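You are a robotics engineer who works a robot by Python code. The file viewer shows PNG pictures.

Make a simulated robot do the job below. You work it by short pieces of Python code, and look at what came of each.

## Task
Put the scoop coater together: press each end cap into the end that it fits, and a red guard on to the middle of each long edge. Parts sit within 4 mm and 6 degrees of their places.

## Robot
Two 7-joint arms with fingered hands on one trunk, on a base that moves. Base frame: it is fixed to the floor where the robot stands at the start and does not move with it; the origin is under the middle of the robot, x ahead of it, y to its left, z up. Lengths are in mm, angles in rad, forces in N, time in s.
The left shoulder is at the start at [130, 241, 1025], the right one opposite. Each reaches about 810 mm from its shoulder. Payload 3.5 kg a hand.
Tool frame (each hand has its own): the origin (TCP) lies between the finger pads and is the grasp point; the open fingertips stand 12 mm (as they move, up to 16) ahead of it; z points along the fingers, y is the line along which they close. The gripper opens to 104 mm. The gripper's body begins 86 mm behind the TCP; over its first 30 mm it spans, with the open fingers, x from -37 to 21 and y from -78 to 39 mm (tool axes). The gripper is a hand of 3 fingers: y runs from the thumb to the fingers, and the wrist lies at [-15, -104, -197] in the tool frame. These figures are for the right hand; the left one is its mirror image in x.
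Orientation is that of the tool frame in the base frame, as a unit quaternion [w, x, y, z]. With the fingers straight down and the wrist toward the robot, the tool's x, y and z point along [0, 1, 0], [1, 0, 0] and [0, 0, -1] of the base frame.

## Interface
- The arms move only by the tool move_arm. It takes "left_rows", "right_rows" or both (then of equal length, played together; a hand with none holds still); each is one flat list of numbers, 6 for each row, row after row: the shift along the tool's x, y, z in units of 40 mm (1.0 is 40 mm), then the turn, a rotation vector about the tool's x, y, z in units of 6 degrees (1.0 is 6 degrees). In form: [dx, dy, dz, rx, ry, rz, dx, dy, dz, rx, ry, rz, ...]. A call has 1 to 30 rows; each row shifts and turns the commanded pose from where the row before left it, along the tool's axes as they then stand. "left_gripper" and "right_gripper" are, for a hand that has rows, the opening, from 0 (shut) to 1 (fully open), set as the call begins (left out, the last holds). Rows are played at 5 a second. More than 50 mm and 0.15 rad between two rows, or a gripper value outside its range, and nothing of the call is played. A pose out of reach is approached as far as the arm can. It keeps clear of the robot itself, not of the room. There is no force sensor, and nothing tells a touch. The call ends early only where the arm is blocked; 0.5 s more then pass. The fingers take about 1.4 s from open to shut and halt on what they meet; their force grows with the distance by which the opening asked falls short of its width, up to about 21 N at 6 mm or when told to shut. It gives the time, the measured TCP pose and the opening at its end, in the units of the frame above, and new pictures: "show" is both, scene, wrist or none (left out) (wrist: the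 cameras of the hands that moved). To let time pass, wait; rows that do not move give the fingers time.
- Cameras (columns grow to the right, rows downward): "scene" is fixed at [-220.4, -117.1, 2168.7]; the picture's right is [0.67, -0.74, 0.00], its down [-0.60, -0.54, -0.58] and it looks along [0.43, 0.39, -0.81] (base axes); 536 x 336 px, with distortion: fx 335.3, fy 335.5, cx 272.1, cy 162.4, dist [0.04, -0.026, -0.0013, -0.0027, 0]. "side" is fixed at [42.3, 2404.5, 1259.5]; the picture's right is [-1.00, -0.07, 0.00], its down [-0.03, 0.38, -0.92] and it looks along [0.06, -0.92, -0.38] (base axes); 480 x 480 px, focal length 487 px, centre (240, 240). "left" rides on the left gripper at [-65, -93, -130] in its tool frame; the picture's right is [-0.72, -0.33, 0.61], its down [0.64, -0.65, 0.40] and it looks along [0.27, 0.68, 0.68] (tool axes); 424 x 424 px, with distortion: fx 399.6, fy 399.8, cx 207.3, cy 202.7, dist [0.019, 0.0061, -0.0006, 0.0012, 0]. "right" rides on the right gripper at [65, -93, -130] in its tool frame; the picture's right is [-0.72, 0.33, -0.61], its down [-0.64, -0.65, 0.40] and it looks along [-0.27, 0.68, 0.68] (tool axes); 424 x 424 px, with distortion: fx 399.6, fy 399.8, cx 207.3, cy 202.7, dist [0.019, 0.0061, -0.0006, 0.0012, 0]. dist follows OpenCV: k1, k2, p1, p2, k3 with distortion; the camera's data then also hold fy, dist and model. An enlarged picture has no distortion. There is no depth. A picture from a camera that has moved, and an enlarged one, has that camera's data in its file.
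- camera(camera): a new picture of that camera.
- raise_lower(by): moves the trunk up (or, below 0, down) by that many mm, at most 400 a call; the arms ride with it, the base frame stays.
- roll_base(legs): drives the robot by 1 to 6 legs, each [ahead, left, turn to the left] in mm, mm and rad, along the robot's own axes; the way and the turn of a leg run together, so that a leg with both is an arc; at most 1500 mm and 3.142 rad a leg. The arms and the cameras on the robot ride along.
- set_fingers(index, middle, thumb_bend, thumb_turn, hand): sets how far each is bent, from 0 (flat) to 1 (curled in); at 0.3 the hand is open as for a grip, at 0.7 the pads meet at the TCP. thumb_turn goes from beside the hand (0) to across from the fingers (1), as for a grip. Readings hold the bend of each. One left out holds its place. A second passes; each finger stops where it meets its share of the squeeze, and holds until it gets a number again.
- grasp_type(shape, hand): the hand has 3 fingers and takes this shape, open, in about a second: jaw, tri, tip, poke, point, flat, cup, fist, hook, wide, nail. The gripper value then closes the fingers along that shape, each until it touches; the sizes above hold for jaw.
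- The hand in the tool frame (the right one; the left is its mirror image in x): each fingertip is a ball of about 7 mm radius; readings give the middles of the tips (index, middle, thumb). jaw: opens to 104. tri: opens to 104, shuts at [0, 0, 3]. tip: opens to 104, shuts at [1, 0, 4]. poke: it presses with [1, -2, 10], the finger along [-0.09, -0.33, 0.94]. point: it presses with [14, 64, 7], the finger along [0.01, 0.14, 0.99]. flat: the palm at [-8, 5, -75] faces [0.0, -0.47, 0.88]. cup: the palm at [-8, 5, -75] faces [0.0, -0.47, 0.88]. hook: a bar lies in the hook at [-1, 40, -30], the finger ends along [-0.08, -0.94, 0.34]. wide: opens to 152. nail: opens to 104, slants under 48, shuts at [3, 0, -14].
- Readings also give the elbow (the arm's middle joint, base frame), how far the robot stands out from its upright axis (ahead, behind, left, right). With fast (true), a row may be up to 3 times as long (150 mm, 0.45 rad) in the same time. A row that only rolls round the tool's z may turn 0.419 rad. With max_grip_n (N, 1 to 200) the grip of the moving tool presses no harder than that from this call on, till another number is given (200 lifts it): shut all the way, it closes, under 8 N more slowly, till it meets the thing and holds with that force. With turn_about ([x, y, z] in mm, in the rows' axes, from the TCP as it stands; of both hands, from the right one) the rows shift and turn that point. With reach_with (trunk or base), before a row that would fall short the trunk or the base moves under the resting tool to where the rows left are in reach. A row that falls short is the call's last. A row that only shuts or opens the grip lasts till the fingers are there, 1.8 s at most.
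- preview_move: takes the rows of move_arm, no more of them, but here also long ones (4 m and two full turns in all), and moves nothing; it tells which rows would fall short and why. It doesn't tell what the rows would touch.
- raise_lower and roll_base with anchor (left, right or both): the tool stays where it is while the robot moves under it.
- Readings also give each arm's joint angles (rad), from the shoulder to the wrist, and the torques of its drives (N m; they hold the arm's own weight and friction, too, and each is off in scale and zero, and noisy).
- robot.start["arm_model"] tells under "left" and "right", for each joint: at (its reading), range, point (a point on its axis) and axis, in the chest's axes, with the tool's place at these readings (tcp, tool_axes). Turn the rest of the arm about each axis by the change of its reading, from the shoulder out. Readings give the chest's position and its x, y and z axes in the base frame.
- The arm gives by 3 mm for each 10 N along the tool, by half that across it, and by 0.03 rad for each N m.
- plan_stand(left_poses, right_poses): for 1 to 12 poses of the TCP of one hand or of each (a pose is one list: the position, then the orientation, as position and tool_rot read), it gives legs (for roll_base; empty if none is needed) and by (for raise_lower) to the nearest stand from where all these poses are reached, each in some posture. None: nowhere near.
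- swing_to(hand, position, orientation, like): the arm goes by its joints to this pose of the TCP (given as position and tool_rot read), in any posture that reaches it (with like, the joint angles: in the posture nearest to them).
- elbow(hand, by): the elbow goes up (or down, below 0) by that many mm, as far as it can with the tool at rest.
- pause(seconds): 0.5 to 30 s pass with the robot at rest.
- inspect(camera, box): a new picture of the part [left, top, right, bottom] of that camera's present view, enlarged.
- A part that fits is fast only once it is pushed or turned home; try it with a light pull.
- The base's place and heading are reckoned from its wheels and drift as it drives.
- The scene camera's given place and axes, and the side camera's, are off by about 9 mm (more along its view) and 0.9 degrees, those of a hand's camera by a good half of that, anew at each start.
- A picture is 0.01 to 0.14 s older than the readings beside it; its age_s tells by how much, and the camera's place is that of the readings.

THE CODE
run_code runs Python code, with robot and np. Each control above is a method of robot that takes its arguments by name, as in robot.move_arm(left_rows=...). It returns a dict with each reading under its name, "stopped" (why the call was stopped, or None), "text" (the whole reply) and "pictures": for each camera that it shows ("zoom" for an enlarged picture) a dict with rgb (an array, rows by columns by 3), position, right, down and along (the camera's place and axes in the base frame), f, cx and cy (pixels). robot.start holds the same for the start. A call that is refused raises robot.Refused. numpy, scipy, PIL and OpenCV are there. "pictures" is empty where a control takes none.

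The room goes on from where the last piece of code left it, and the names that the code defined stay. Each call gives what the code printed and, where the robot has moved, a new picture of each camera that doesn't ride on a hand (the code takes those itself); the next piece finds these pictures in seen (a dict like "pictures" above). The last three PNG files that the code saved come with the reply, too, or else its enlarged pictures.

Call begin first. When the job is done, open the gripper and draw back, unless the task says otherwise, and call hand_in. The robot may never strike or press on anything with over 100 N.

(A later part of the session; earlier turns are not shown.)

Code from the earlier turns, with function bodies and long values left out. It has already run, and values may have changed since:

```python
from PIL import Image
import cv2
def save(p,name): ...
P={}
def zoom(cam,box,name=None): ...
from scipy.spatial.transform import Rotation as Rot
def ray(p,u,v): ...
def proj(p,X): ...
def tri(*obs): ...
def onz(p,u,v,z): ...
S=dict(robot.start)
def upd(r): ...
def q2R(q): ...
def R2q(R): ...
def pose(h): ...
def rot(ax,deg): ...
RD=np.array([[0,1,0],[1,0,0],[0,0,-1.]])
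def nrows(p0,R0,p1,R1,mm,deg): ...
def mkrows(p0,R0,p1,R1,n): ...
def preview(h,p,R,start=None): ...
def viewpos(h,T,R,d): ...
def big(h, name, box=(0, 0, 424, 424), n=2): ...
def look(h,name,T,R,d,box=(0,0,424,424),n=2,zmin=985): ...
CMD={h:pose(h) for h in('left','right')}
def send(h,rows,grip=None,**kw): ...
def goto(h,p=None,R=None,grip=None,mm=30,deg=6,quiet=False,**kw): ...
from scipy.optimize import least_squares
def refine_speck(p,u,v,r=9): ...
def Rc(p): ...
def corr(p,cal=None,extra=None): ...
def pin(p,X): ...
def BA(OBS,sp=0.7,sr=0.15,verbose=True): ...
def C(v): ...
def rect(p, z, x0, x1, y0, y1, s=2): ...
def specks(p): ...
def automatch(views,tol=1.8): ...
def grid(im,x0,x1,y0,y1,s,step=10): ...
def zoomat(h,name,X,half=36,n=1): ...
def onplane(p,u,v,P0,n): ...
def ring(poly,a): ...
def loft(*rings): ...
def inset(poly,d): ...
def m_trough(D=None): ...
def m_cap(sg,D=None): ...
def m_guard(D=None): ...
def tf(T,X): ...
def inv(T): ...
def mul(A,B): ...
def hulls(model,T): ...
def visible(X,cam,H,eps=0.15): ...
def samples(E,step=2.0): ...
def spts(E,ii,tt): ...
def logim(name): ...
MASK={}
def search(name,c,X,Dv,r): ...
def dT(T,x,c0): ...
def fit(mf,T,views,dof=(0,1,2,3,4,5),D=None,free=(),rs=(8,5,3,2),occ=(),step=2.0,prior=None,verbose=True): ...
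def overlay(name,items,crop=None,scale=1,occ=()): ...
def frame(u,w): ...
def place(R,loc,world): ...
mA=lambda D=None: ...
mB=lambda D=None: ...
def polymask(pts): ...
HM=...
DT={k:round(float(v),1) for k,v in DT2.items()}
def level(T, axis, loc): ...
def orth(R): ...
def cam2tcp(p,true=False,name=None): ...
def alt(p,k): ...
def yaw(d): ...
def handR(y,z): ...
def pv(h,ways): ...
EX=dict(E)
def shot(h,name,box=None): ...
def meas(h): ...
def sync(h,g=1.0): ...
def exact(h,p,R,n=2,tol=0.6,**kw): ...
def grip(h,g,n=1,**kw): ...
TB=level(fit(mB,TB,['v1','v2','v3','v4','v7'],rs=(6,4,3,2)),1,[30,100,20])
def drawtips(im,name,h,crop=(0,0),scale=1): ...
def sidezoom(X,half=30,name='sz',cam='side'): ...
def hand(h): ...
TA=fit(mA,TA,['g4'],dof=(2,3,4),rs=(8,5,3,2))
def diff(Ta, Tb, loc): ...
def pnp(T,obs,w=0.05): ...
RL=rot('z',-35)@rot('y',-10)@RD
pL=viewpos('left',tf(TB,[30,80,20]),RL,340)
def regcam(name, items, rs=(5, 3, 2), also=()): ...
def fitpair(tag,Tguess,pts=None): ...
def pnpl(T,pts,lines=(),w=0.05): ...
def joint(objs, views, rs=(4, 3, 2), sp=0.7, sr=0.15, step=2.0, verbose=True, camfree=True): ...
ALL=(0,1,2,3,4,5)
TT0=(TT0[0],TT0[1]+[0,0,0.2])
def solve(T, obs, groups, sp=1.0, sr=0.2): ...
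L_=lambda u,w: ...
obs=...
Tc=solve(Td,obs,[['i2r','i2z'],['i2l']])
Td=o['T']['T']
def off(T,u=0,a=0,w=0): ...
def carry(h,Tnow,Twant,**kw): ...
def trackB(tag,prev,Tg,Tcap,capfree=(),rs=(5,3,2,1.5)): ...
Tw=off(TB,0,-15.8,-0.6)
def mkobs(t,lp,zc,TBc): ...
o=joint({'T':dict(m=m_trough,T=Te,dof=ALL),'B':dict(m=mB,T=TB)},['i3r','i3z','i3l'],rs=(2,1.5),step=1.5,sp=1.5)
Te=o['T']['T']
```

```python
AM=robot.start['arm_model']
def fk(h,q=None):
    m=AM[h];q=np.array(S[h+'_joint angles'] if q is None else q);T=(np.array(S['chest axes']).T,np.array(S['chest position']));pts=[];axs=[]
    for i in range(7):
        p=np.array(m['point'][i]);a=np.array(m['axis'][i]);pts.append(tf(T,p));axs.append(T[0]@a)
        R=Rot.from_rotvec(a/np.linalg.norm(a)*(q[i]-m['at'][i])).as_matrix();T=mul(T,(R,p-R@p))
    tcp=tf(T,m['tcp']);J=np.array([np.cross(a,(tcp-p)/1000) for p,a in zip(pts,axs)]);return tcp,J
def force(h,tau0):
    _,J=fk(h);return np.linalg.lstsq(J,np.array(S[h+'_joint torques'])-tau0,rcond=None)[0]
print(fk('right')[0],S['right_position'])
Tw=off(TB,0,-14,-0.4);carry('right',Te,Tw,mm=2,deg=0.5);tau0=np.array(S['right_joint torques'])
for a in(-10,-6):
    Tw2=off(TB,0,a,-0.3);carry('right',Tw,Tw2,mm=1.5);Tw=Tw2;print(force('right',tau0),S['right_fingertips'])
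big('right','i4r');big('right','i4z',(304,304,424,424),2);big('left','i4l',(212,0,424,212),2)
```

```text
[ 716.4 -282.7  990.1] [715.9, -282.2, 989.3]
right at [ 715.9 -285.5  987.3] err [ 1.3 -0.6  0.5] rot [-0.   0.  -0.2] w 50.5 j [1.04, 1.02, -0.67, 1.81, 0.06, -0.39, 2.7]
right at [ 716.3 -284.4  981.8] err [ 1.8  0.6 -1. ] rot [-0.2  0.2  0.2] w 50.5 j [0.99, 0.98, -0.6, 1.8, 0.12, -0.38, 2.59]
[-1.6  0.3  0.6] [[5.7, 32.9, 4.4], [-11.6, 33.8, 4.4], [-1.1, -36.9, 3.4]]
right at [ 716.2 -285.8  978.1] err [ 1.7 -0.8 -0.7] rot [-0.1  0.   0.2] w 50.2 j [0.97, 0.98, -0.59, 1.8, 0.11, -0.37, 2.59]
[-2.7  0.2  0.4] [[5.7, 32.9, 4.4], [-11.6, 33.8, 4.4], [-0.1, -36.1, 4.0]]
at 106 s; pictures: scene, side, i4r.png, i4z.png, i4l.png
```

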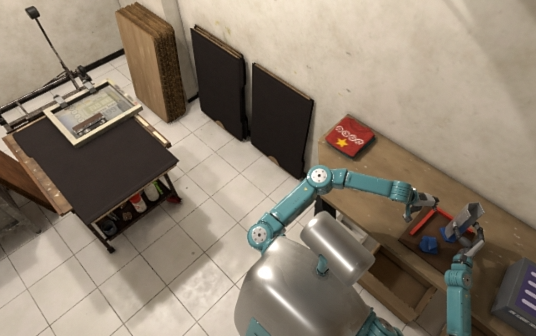

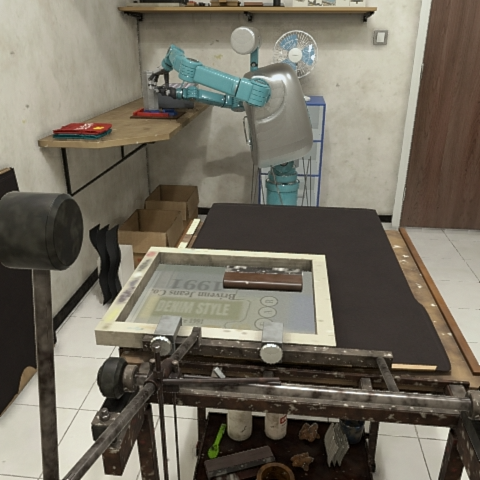

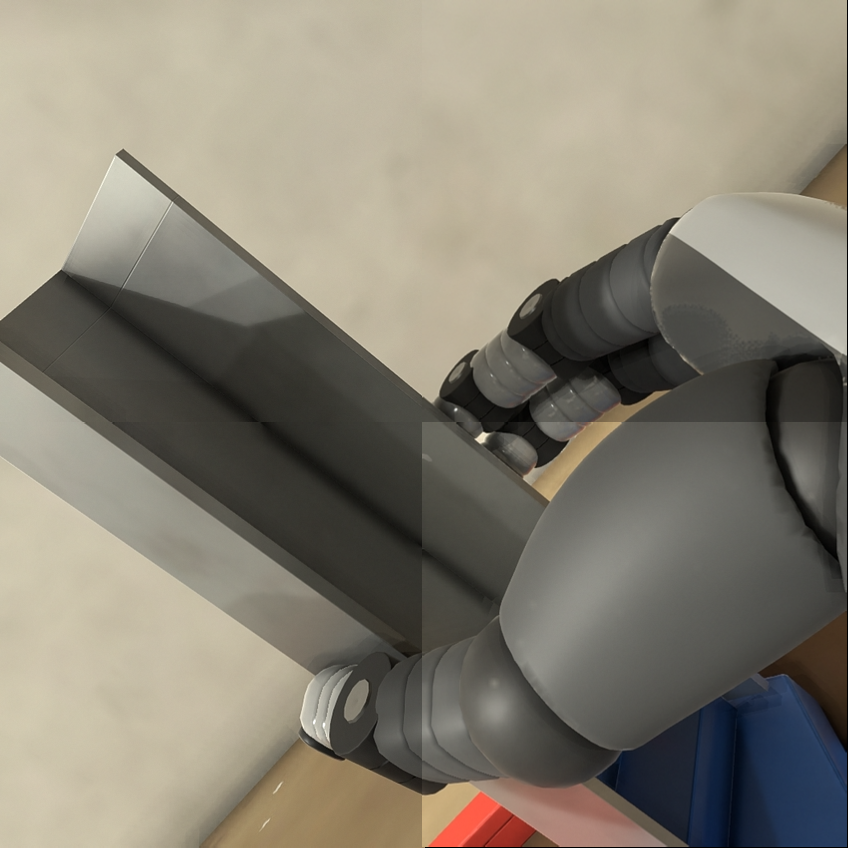

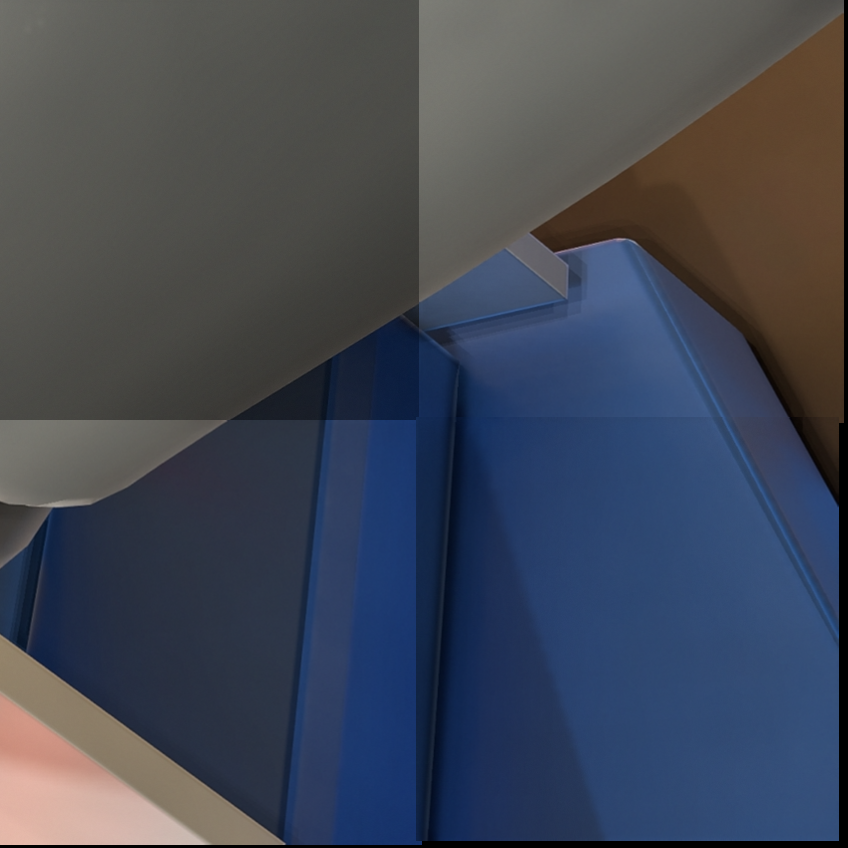

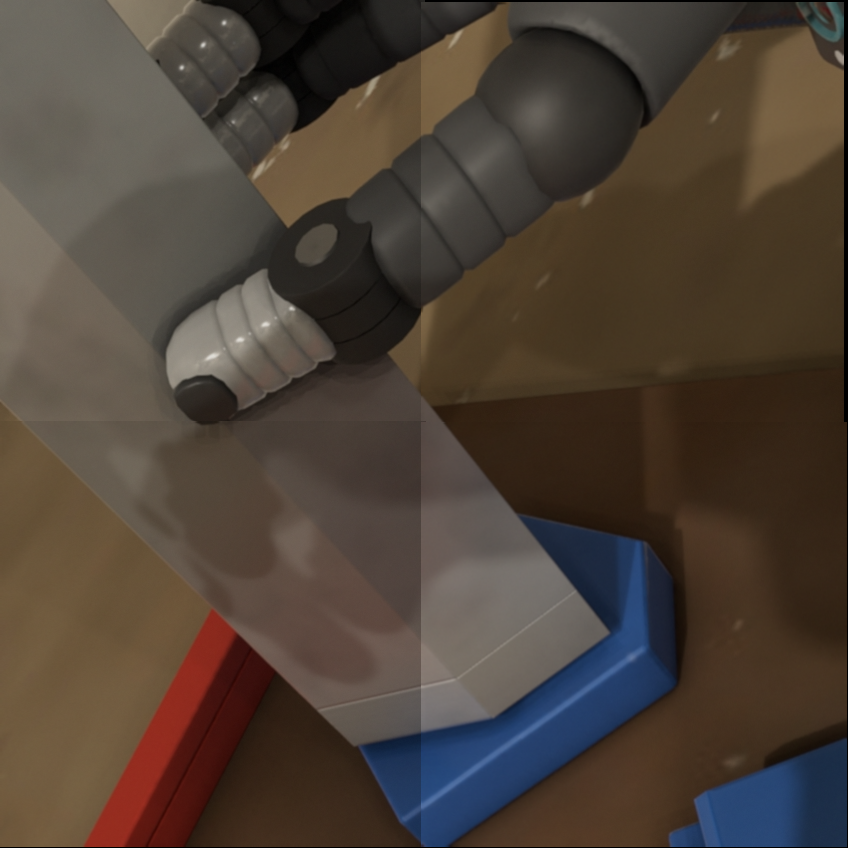

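```python
def relB(tag,prev,Tg,Tcap,take=True,rs=(6,4,2,1.5)):
    if take: big('right',tag+'r');big('right',tag+'z',(304,304,424,424),2);big('left',tag+'l',(212,0,424,212),2)
    MASK[tag+'r']=HM['rt'];MASK[tag+'z']=MASK['i3z']
    for s in 'rzl': EX[tag+s]=EX[prev+s].copy()
    o=joint({'T':dict(m=m_trough,T=Tg,dof=ALL),'B':dict(m=mB,T=Tcap,dof=ALL)},[tag+s for s in 'rzl'],rs=rs,step=1.5,sp=1.5,verbose=False)
    T,Tc=o['T']['T'],o['B']['T'];print('t',S['t'],'vs cap',diff(Tc,T,[30,100,17]),'cap vs start',diff(TB,Tc,[30,100,17]))
    for i,s in enumerate('zl'): Image.fromarray(overlay(tag+s,[(m_trough(),T),(mB(),Tc)])).save('o%d.png'%i)
    return T,Tc
Tf,TBf=relB('i4','i3',Tw,off(TB,-1,-0.5,0),take=False)
for a in(-3,0,2):
    Tw2=off(TB,0,a,-0.3);carry('right',Tw,Tw2,mm=1.5);Tw=Tw2;print(a,force('right',tau0),S['right_fingertips'])
Tf,TBf=relB('i5','i4',off(TBf,0,-1,0),TBf)
```

```text
t 106.4 vs cap d(u,a,w)=[1.6, -5.3, 0.3] rot=[1.1, 0.8, -0.5] cap vs start d(u,a,w)=[-2.6, 1.5, 1.0] rot=[-0.7, -0.8, 1.0]
right at [ 715.8 -285.7  975.2] err [ 1.3 -0.7 -0.6] rot [-0.2  0.2  0.2] w 50.2 j [0.96, 0.97, -0.58, 1.8, 0.1, -0.36, 2.59]
-3 [-5.7 -1.6  0.4] [[5.7, 32.9, 4.4], [-11.6, 33.8, 4.4], [-0.1, -36.1, 4.0]]
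right at [ 716.2 -285.6  973.4] err [ 1.7 -0.6  0.6] rot [ 0.  -0.1  0.3] w 50.2 j [0.96, 0.97, -0.58, 1.79, 0.1, -0.36, 2.59]
0 [-3.7 -0.4 -2.2] [[5.7, 32.9, 4.4], [-11.6, 33.8, 4.4], [1.2, -36.1, 3.0]]
right at [ 716.8 -284.7  972.8] err [2.3 0.3 2. ] rot [-0.1 -0.   0.2] w 50.2 j [0.95, 0.96, -0.57, 1.79, 0.09, -0.35, 2.59]
2 [-3.9 -0.2 -5.4] [[5.7, 32.9, 4.4], [-11.6, 33.8, 4.4], [1.2, -36.1, 3.0]]
t 108.3 vs cap d(u,a,w)=[0.7, -0.8, 0.3] rot=[0.8, 0.5, -0.9] cap vs start d(u,a,w)=[-2.1, 0.7, 1.1] rot=[-0.7, -1.0, 0.9]
at 108 s; pictures: scene, side, i5l.png, o0.png, o1.png
```

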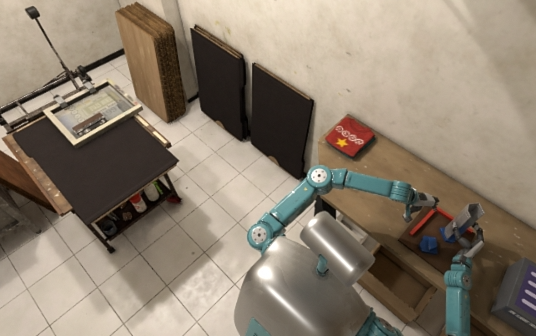

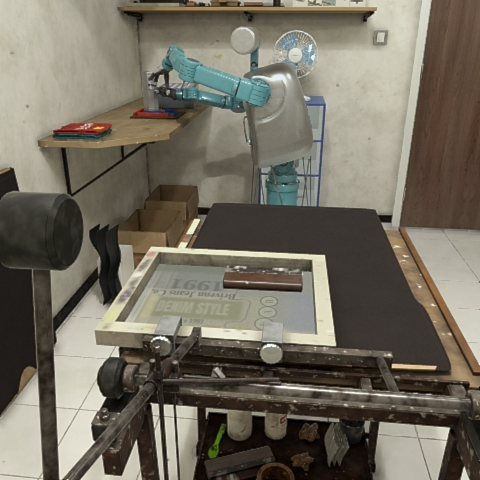

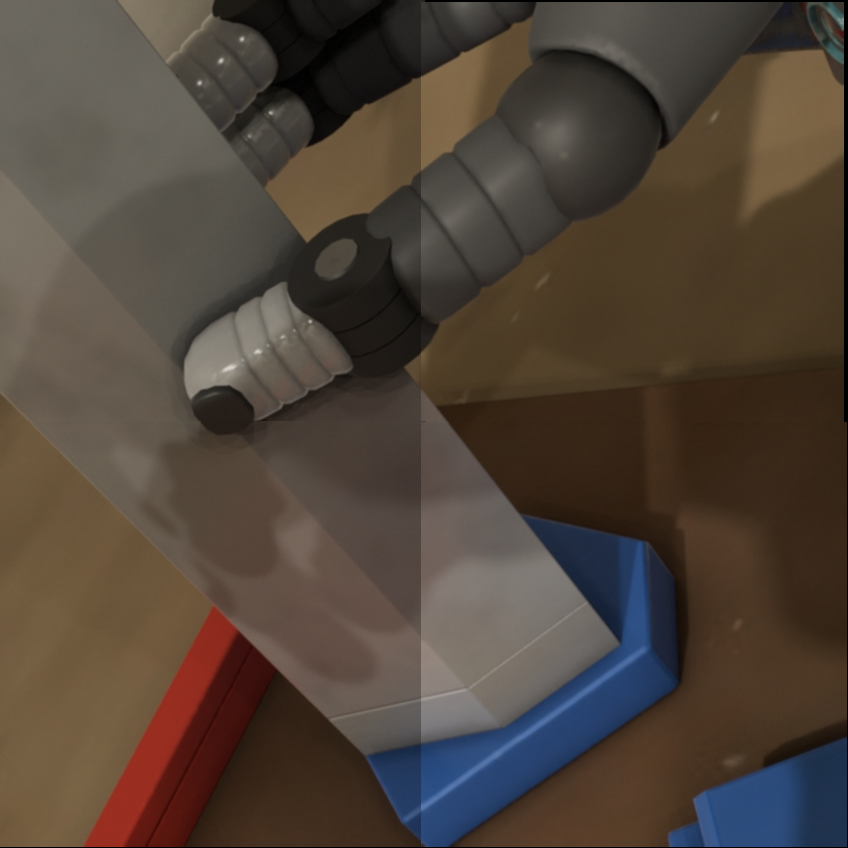

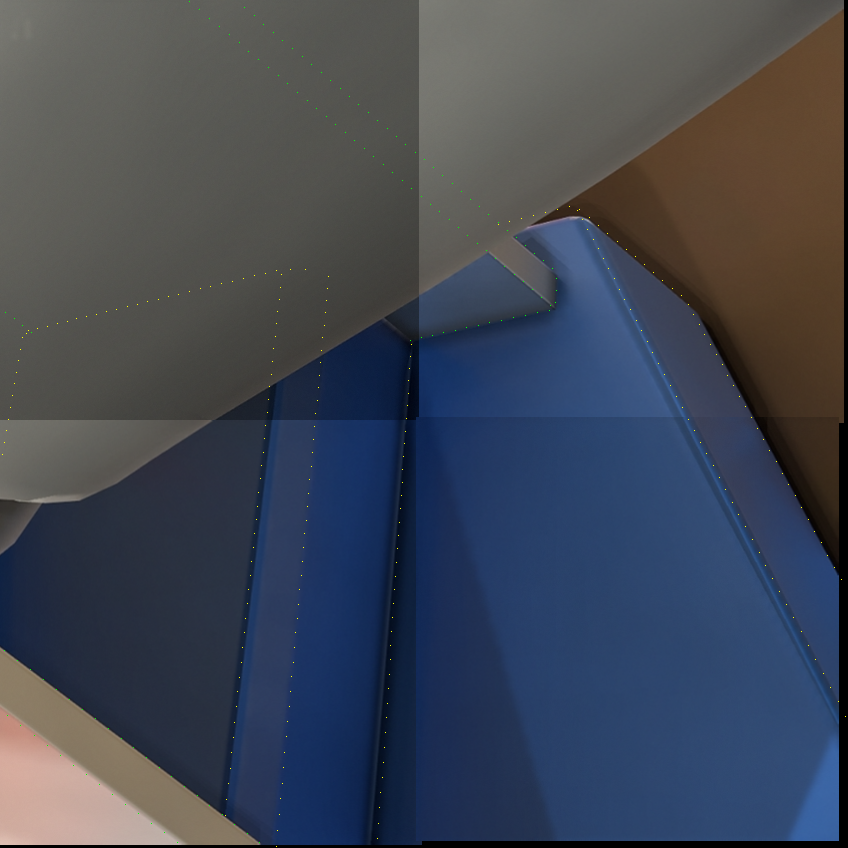

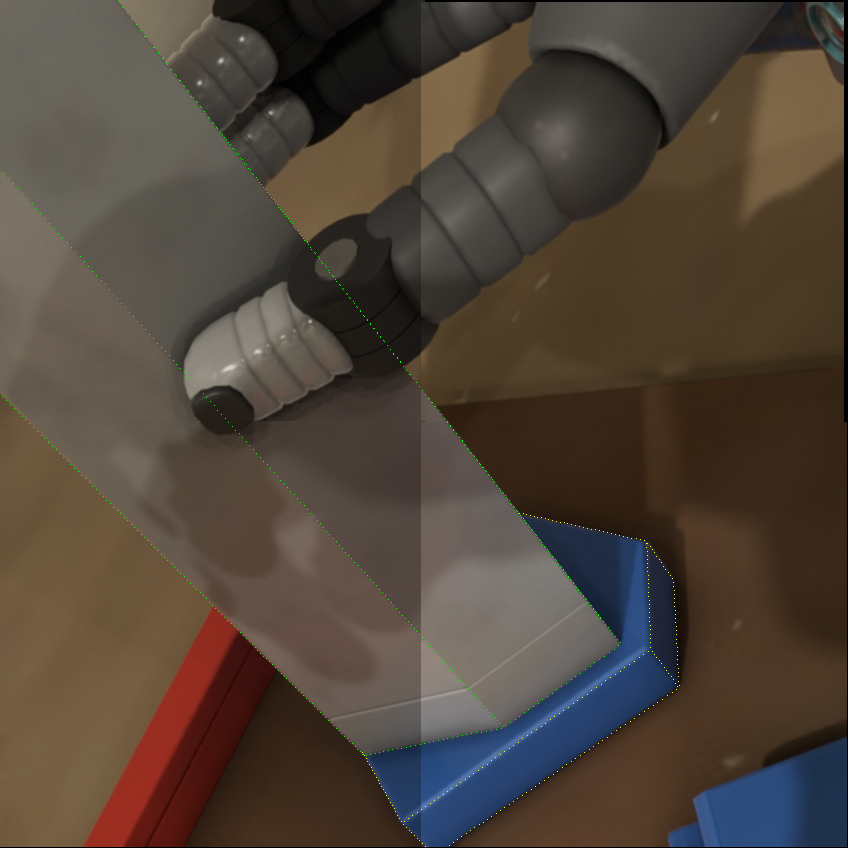

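```python
for a in(4,6,8):
    Tw2=off(TB,0,a,-0.3);carry('right',Tw,Tw2,mm=1.5);Tw=Tw2;print(a,force('right',tau0),S['right_fingertips'])
big('right','i6z',(304,304,424,424),2);big('left','i6l',(212,0,424,212),2)
```

```text
right at [ 716.4 -284.4  972.5] err [1.9 0.6 3.7] rot [-0.  -0.4  0.1] w 50.2 j [0.94, 0.96, -0.57, 1.79, 0.09, -0.35, 2.59]
4 [-5.3  1.  -7.8] [[5.7, 32.9, 4.4], [-11.6, 33.8, 4.4], [1.7, -34.4, 2.5]]
right at [ 714.6 -285.2  972.8] err [ 0.1 -0.2  6. ] rot [ 0.  -0.6  0.2] w 50.1 j [0.94, 0.96, -0.56, 1.79, 0.08, -0.35, 2.59]
6 [-7.2 -0.5 -9.7] [[5.7, 32.9, 4.4], [-11.6, 33.8, 4.4], [1.7, -34.4, 2.5]]
right at [ 715.2 -286.2  973. ] err [ 0.7 -1.2  8.2] rot [-0.  -0.8  0.3] w 50.1 j [0.93, 0.95, -0.56, 1.79, 0.07, -0.34, 2.59]
8 [ -4.4   1.6 -13.6] [[6.4, 33.3, 3.9], [-9.5, 34.2, 3.3], [1.9, -35.3, 3.2]]
at 110 s; pictures: scene, side, i6z.png, i6l.png
```

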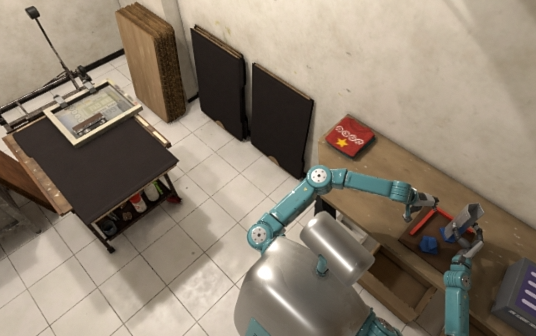

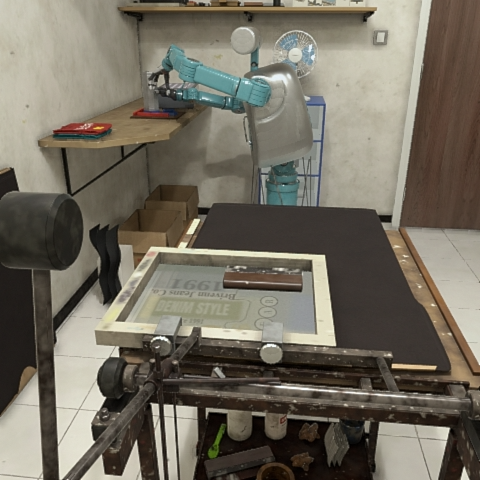

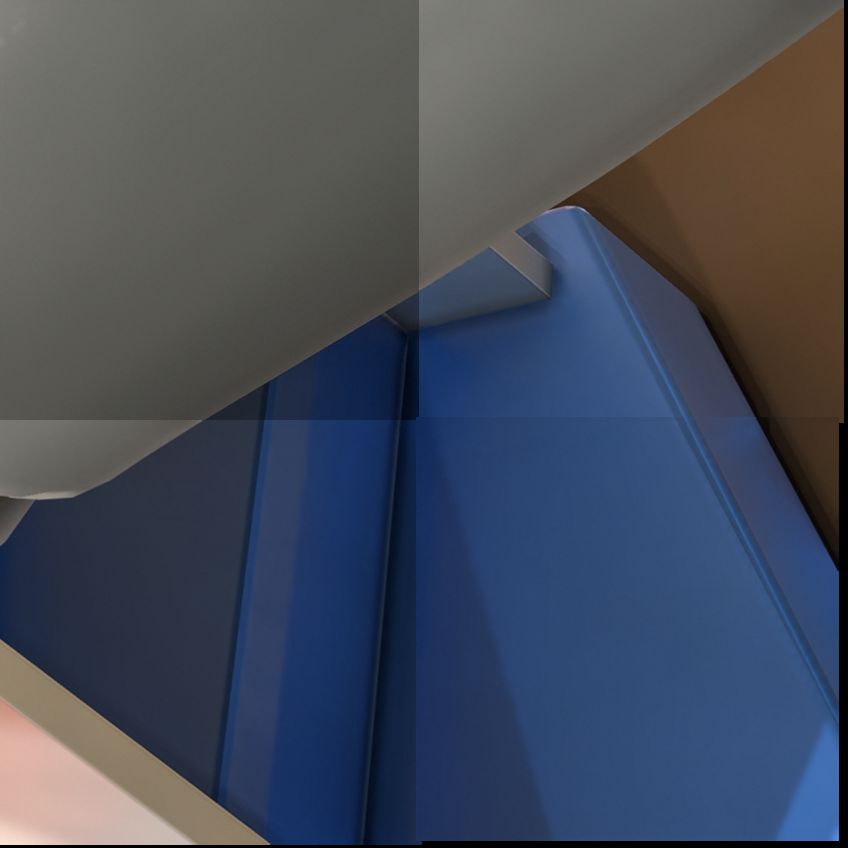

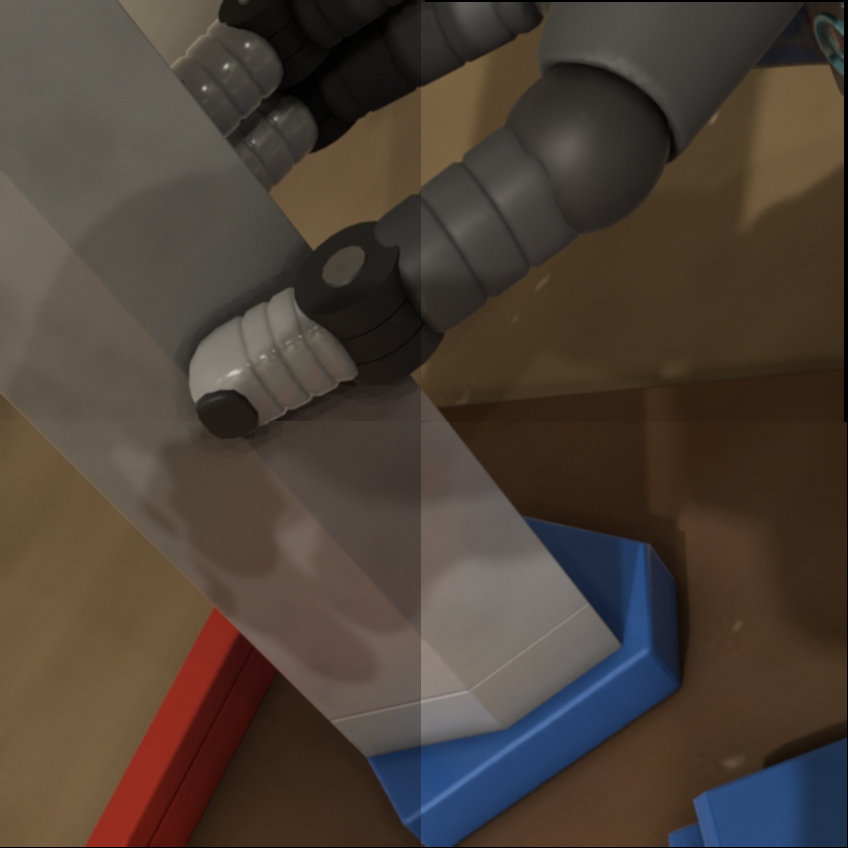

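```python
for a in(11,2,-4,-12):
    Tw2=off(TB,0,a,-0.3);carry('right',Tw,Tw2,mm=2.5);Tw=Tw2;print(a,force('right',tau0),S['right_fingertips'])
upd(robot.pause(seconds=1))
big('right','i7r');big('right','i7z',(304,304,424,424),2);big('left','i7l',(212,0,424,212),2)
```

```text
right at [ 715.3 -286.   972.8] err [ 0.8 -1.  11. ] rot [ 0.  -0.9  0.3] w 50.1 j [0.93, 0.95, -0.55, 1.79, 0.07, -0.34, 2.59]
11 [ -4.3   1.4 -15.4] [[6.4, 33.3, 3.9], [-9.5, 34.2, 3.3], [1.9, -35.3, 3.2]]
right at [ 714.7 -284.4  974.3] err [0.2 0.6 3.5] rot [ 0.2 -0.2  0.2] w 49.9 j [0.95, 0.96, -0.57, 1.79, 0.1, -0.36, 2.58]
2 [-5.  -1.5 -4.8] [[6.0, 33.8, 3.4], [-11.0, 34.0, 3.3], [-0.7, -35.1, 3.5]]
right at [ 714.7 -285.7  975.7] err [ 0.2 -0.7 -1.1] rot [0.  0.4 0.1] w 49.9 j [0.96, 0.97, -0.58, 1.8, 0.12, -0.36, 2.58]
-4 [-1.9 -1.1  0.1] [[5.7, 33.1, 3.8], [-11.0, 34.0, 3.3], [-1.8, -34.7, 2.7]]
right at [ 715.4 -284.6  984. ] err [ 0.9  0.4 -0.8] rot [-0.   0.1  0.3] w 50.5 j [0.99, 0.98, -0.59, 1.8, 0.14, -0.38, 2.57]
-12 [0.4 0.4 1.1] [[5.7, 33.1, 3.8], [-11.0, 34.0, 3.3], [-2.4, -36.3, 2.9]]
at 115 s; pictures: scene, side, i7r.png, i7z.png, i7l.png
```

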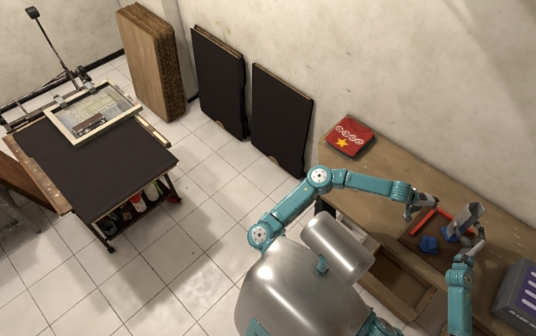

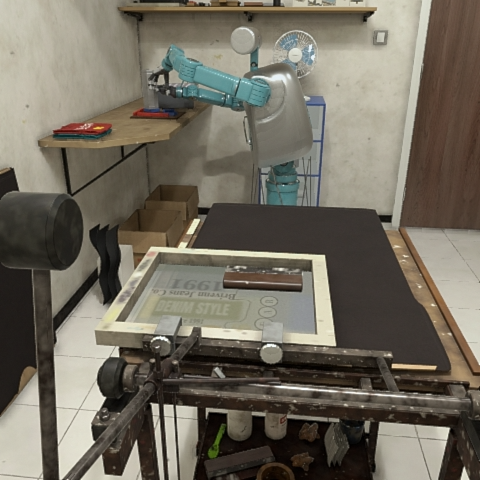

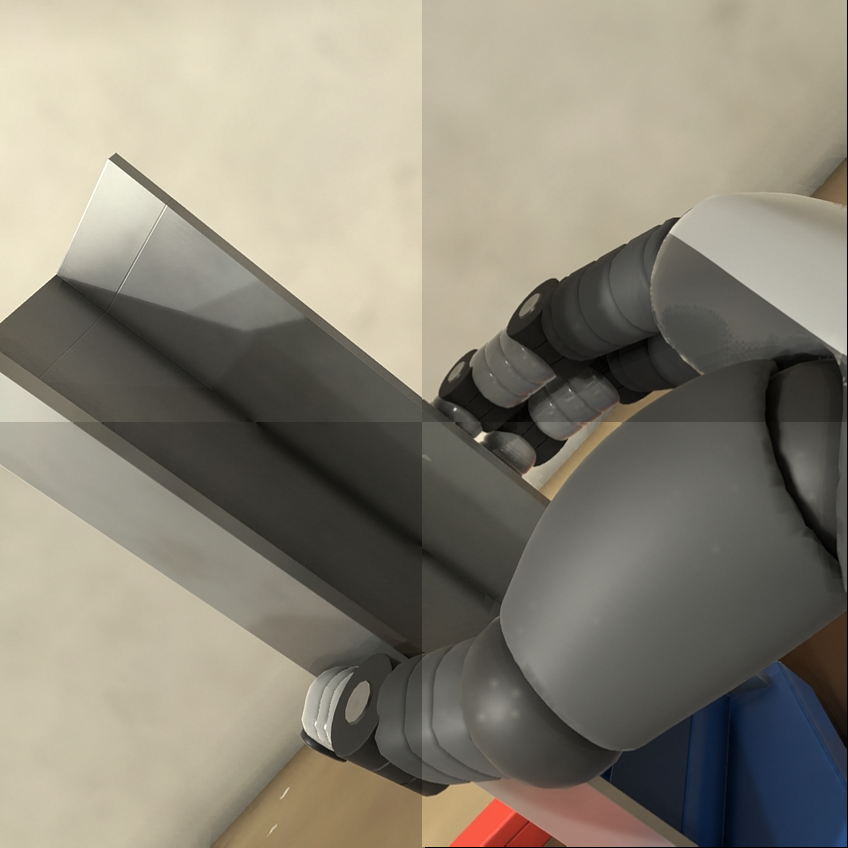

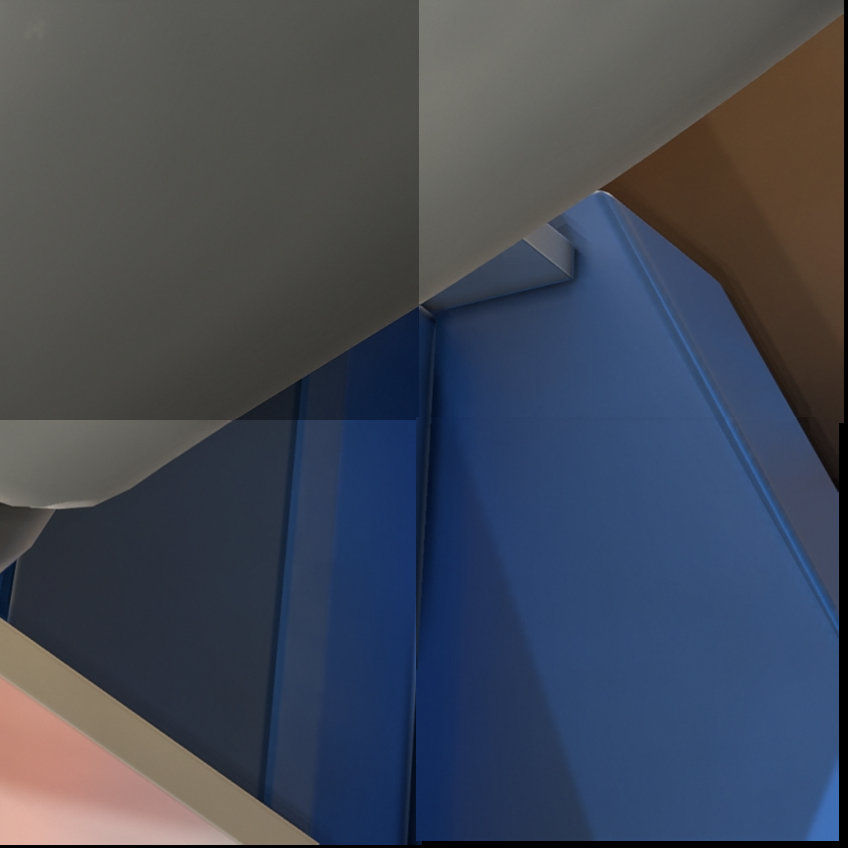

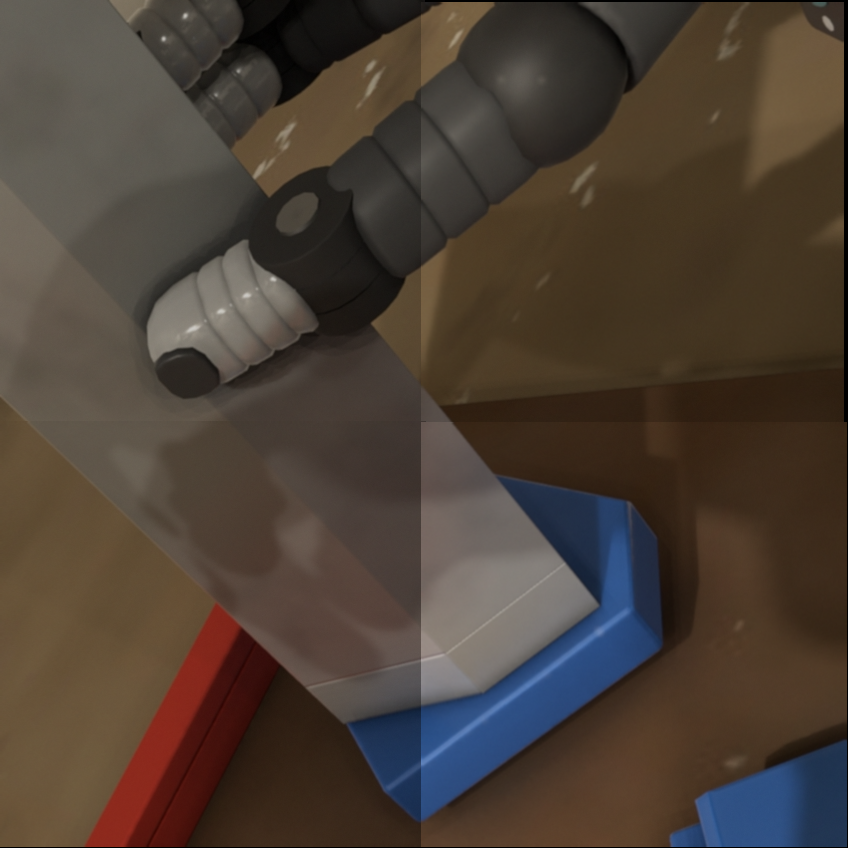

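```python
Tw2=off(TB,0,-1.5,-0.3);carry('right',Tw,Tw2,mm=3);Tw=Tw2;print(force('right',tau0))
grip('right',0.78)
p0,R0=CMD['right'];goto('right',p0+[0,0,-20],R0,mm=6)
big('right','j1r');big('left','j1l',(212,0,424,212),2)
EX['j1r']=EX['i3r'].copy();EX['j1l']=EX['i3l'].copy();MASK['j1r']=HM['rt']|HM['right']
Tg=off(TB,-2,0,1)
o=joint({'T':dict(m=m_trough,T=Tg,dof=ALL),'B':dict(m=mB,T=Tg,dof=ALL)},['j1r','j1l'],rs=(8,5,3,2),sp=1.5)
Tj=o['T']['T'];print(diff(TB,Tj,[30,100,17]),diff(o['B']['T'],Tj,[30,100,17]));print('tcp in trough',tf(inv(Tj),meas('right')[0]))
for i,v in enumerate(['j1r','j1l']): Image.fromarray(overlay(v,[(m_trough(),Tj),(mB(),o['B']['T'])])).save('o%d.png'%i)
```

```text
right at [ 715.2 -285.5  974. ] err [ 0.7 -0.5 -0.3] rot [0.  0.1 0.2] w 50.4 j [0.95, 0.96, -0.57, 1.8, 0.12, -0.36, 2.57]
[-2.8 -0.4  0. ]
right w 80.5 [[6.3, 47.1, 4.2], [-11.3, 47.8, 3.9], [-0.2, -48.1, 3.0]] [0.39, 0.39, 0.39, 0.98]
right at [ 715.2 -285.3  954.5] err [ 0.7 -0.3  0.2] rot [0.  0.1 0.2] w 80.5 j [0.89, 0.93, -0.53, 1.78, 0.07, -0.33, 2.56]
  [('j1r', 'T', 200, 0.07), ('j1r', 'B', 49, 0.06), ('j1l', 'T', 237, 0.04), ('j1l', 'B', 75, 0.09)]
  {'j1r': ([-0.11, -0.19, 0.05], [-1.6, -0.5, -2.3]), 'j1l': ([0.08, 0.11, 0.03], [0.5, 0.5, 2.7])}
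d(u,a,w)=[0.3, -1.0, 2.4] rot=[0.3, -0.0, -0.2] d(u,a,w)=[0.5, -1.1, -0.0] rot=[1.4, 1.3, 0.6]
tcp in trough [28.4 20.6 34.8]
at 119 s; pictures: scene, side, j1l.png, o0.png, o1.png
```

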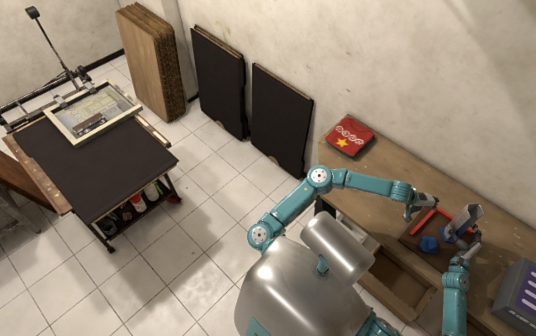

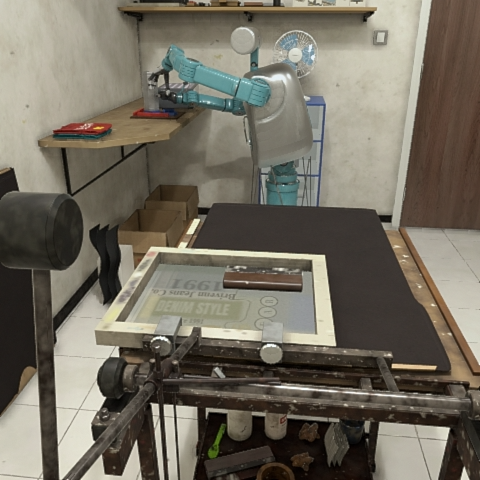

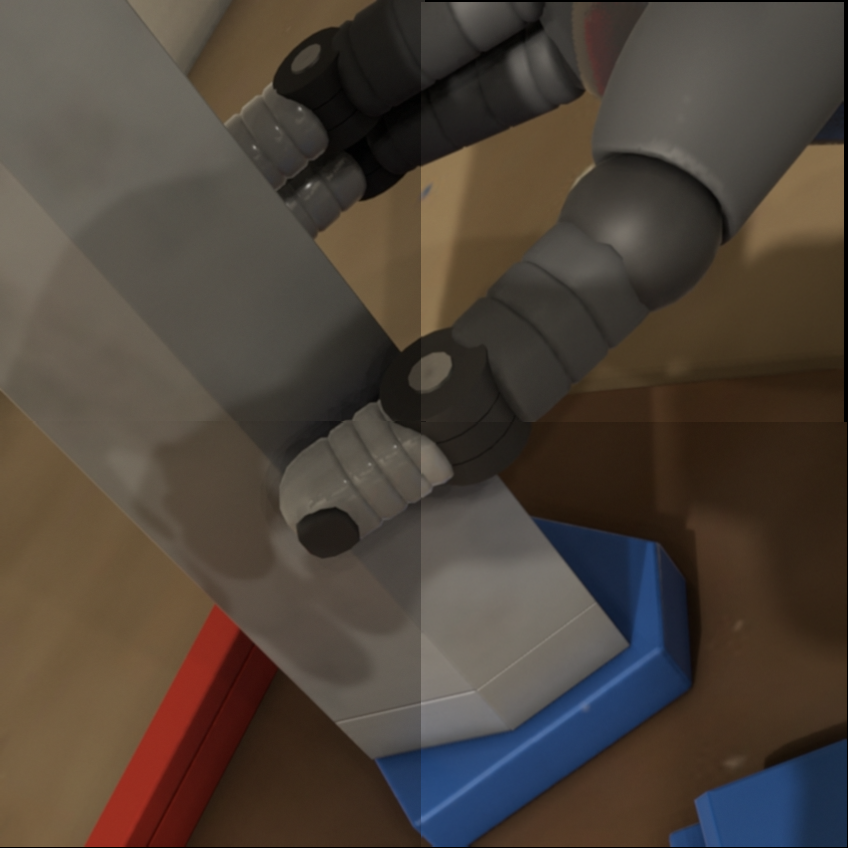

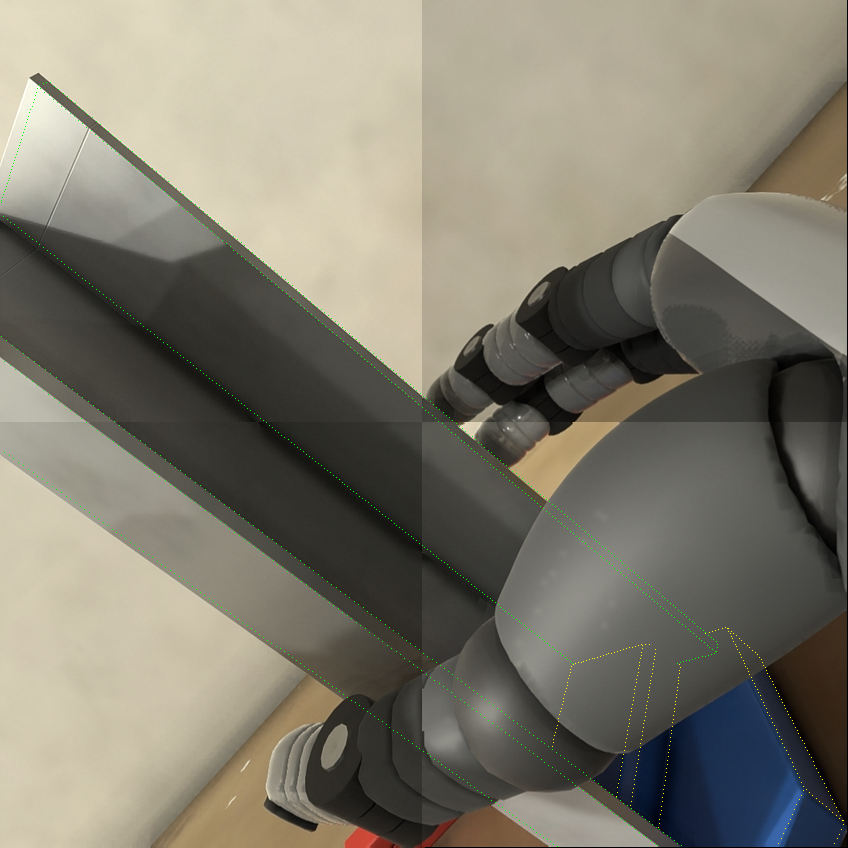

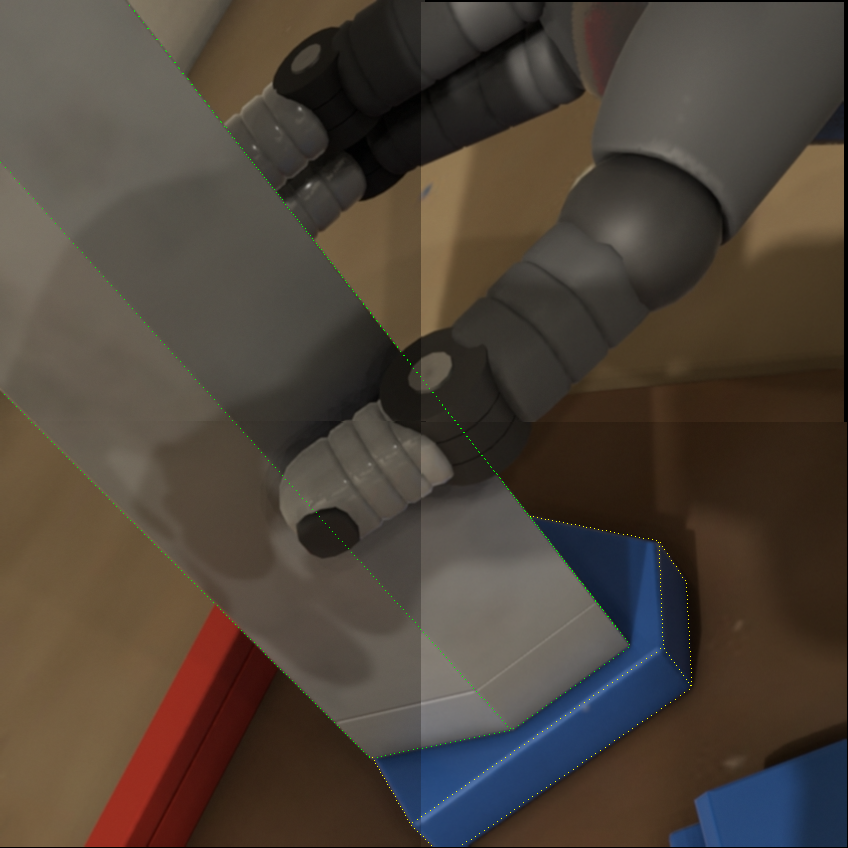

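```python
grip('right',0.0)
HT=mul(inv(hand('right')),off(TB,-1,0,2))
goto('left',pL+[-30,80,60],RL);goto('left',[540,230,1080],yaw(-20))
p0,R0=CMD['right'];goto('right',p0+[0,0,90],R0,mm=12)
Rg,pg=mul(TT0,inv(HT));print(pg)
goto('right',pg+[0,-20,160],Rg,mm=20,deg=4)
goto('right',pg+[0,0,40],Rg,mm=15)
big('right','k1');MASK['k1']=HM['rt'];Tn=mul(hand('right'),HT)
Image.fromarray(overlay('k1',[(m_trough(),Tn),(mB(),Tn)])).save('k1.png')
sidezoom(pg+[0,0,40],35)
```

```text
right w 55.7 [[5.8, 32.7, 4.3], [-10.2, 33.4, 3.7], [0.1, -38.6, 2.8]] [0.5, 0.5, 0.47, 1.0]
left at [ 604.3  -50.6 1054.4] err [-1.9  3.2  0.9] rot [-0.2 -0.2  0.1] w 103.8 j [2.29, 0.25, -1.43, 1.47, 1.43, -1.2, 0.72]
left at [ 539.2  228.5 1078.9] err [-0.8 -1.5 -1.1] rot [-0.2 -0.1  0. ] w 103.8 j [2.4, 0.94, -1.35, 1.8, 1.68, -1.56, 0.58]
right at [ 714.3 -284.8 1043.9] err [-0.2  0.2 -0.4] rot [0.  0.1 0.2] w 51.4 j [1.18, 1.05, -0.68, 1.84, 0.34, -0.46, 2.49]
[634.  -14.9 885.1]
right at [ 635.4  -35.8 1045.6] err [ 1.4 -0.9  0.5] rot [ 0.  -0.1  0. ] w 51.0 j [2.25, 0.25, -1.36, 1.34, 1.29, -1.61, 1.1]
right at [635.5 -16.1 925.9] err [ 1.5 -1.2  0.8] rot [ 0.  -0.1  0. ] w 50.9 j [2.05, 0.27, -1.49, 1.52, 1.13, -1.47, 1.3]
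at 134 s; pictures: scene, side, k1.png, sz.png
```

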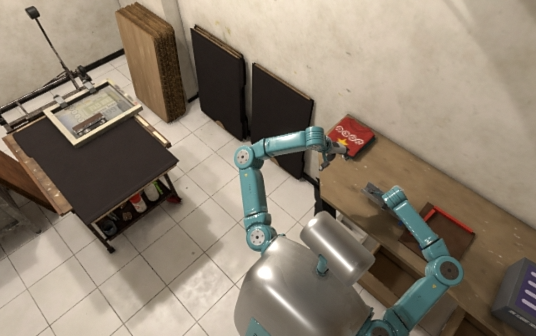

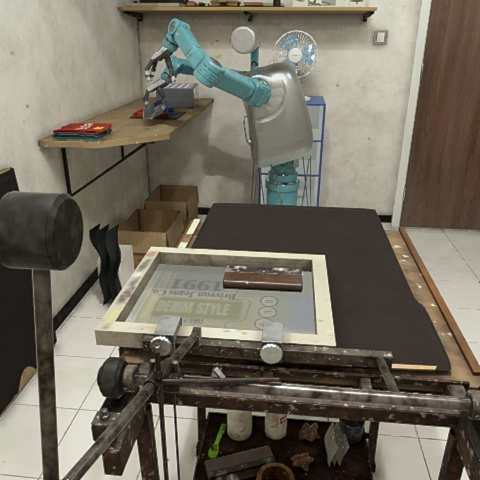

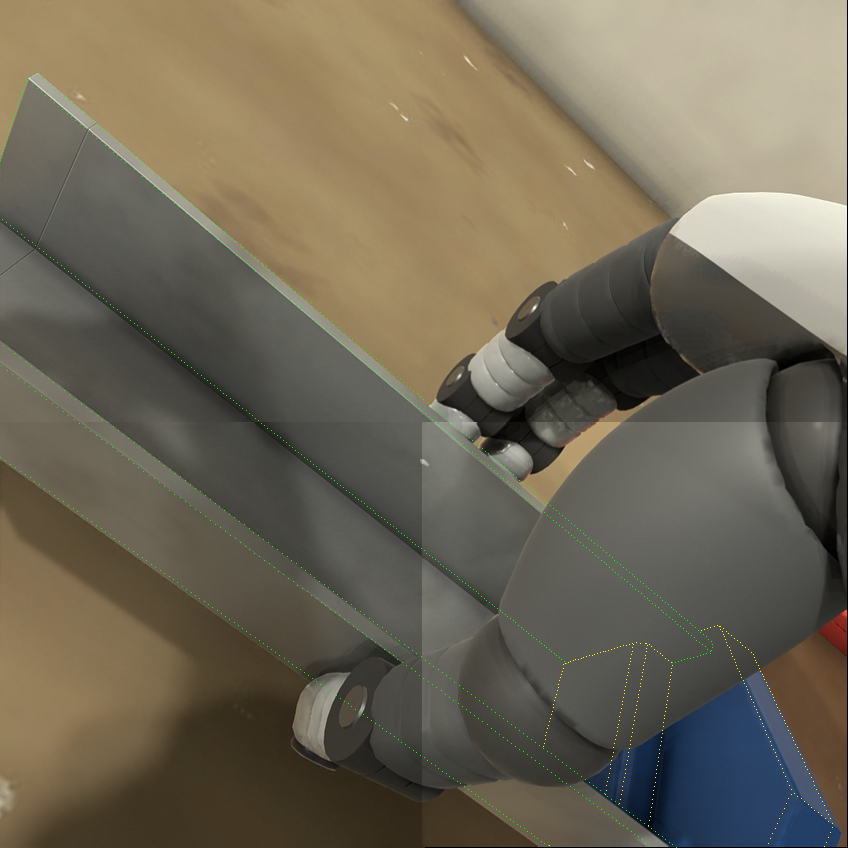

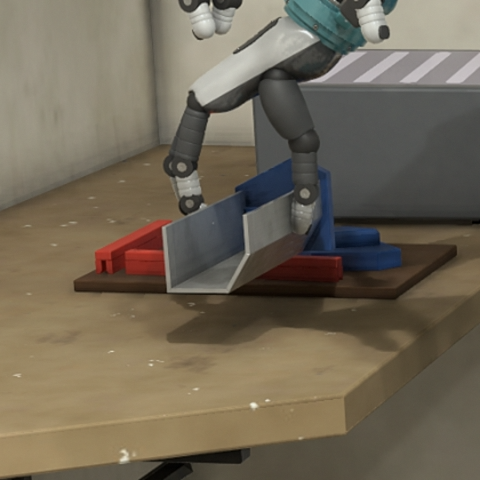

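```python
pg=pg+[-1,10,0]
goto('right',pg+[0,0,6],Rg,mm=10);tau0=np.array(S['right_joint torques'])
goto('right',pg+[0,0,-1.5],Rg,mm=2.5);print(force('right',tau0))
TT=level(mul(hand('right'),HT),2,[30,0,0]);TT[1][2]=850.5
grip('right',0.85)
goto('right',pg+[0,0,80],Rg,mm=15)
look('right','k2',[635,-30,875],rot('z',45)@rot('y',5)@RD,370);MASK['k2']=HM['right']
TT=fit(m_trough,TT,['k2'],dof=(2,3,4),rs=(8,5,3,2));print(diff(TT0,TT,[30,0,0]))
Image.fromarray(overlay('k2',[(m_trough(),TT),(mB(),TT),(mA(),TA)])).save('k2.png')
goto('right',[560,-380,1040],yaw(30))
Rg=handR(-TT[0][:,0],[0,0,-1]);pg=tf(TT,[30,20,35.5])
goto('left',pg+[0,0,110],Rg,grip=0.85)
exact('left',pg+[0,0,40],Rg,mm=15)
big('left','k3')
Image.fromarray(drawtips(overlay('k3',[(m_trough(),TT),(mB(),TT)]),'k3','left')).save('k3.png')
```

```text
right at [633.7  -5.2 890.9] err [ 0.7 -0.3 -0.2] rot [ 0.  -0.1  0. ] w 51.0 j [1.99, 0.25, -1.52, 1.54, 1.07, -1.44, 1.35]
right at [634.4  -6.4 885.5] err [ 1.4 -1.5  1.9] rot [ 0.1 -0.3  0.2] w 51.0 j [1.98, 0.26, -1.52, 1.54, 1.05, -1.44, 1.36]
[-1.5 -1.5 -1.7]
right w 89.8 [[6.1, 50.8, 4.6], [-11.1, 51.7, 4.1], [0.5, -52.8, 3.6]] [0.36, 0.36, 0.35, 0.98]
right at [633.3  -6.4 963.8] err [ 0.3 -1.5 -1.3] rot [ 0.1 -0.2  0.2] w 89.8 j [2.12, 0.22, -1.44, 1.46, 1.19, -1.53, 1.26]
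right at [ 578.9 -172.7 1033.5] err [-1.4 -1.1 -1.3] rot [ 0.1 -0.2  0.3] w 89.8 j [2.16, 0.72, -1.22, 1.56, 1.72, -1.54, 0.13]
k2 [  64.7  -92.7 -129.9]
 fit [('k2', 512, 0.04)]
d(u,a,w)=[2.6, -8.1, -0.0] rot=[-0.0, 0.0, 0.0]
right at [ 560.9 -379.6 1040.3] err [0.9 0.4 0.3] rot [-0.2 -0.   0.1] w 89.8 j [2.1, 1.17, -1.11, 1.54, 1.71, -1.59, -0.08]
left at [633.1  -4.5 996.5] err [2.2 2.1 0.5] rot [-0.2 -0.2  0.1] w 88.7 j [2.26, 0.16, -1.55, 1.35, 1.33, -1.48, 1.17]
left exact err [ 0.1 -0.2  1.2] [-0.15, -0.13, 0.05] w 88.7 j [2.15, 0.19, -1.6, 1.47, 1.21, -1.41, 1.28]
at 148 s; pictures: scene, side, k2.png, k3.png
```

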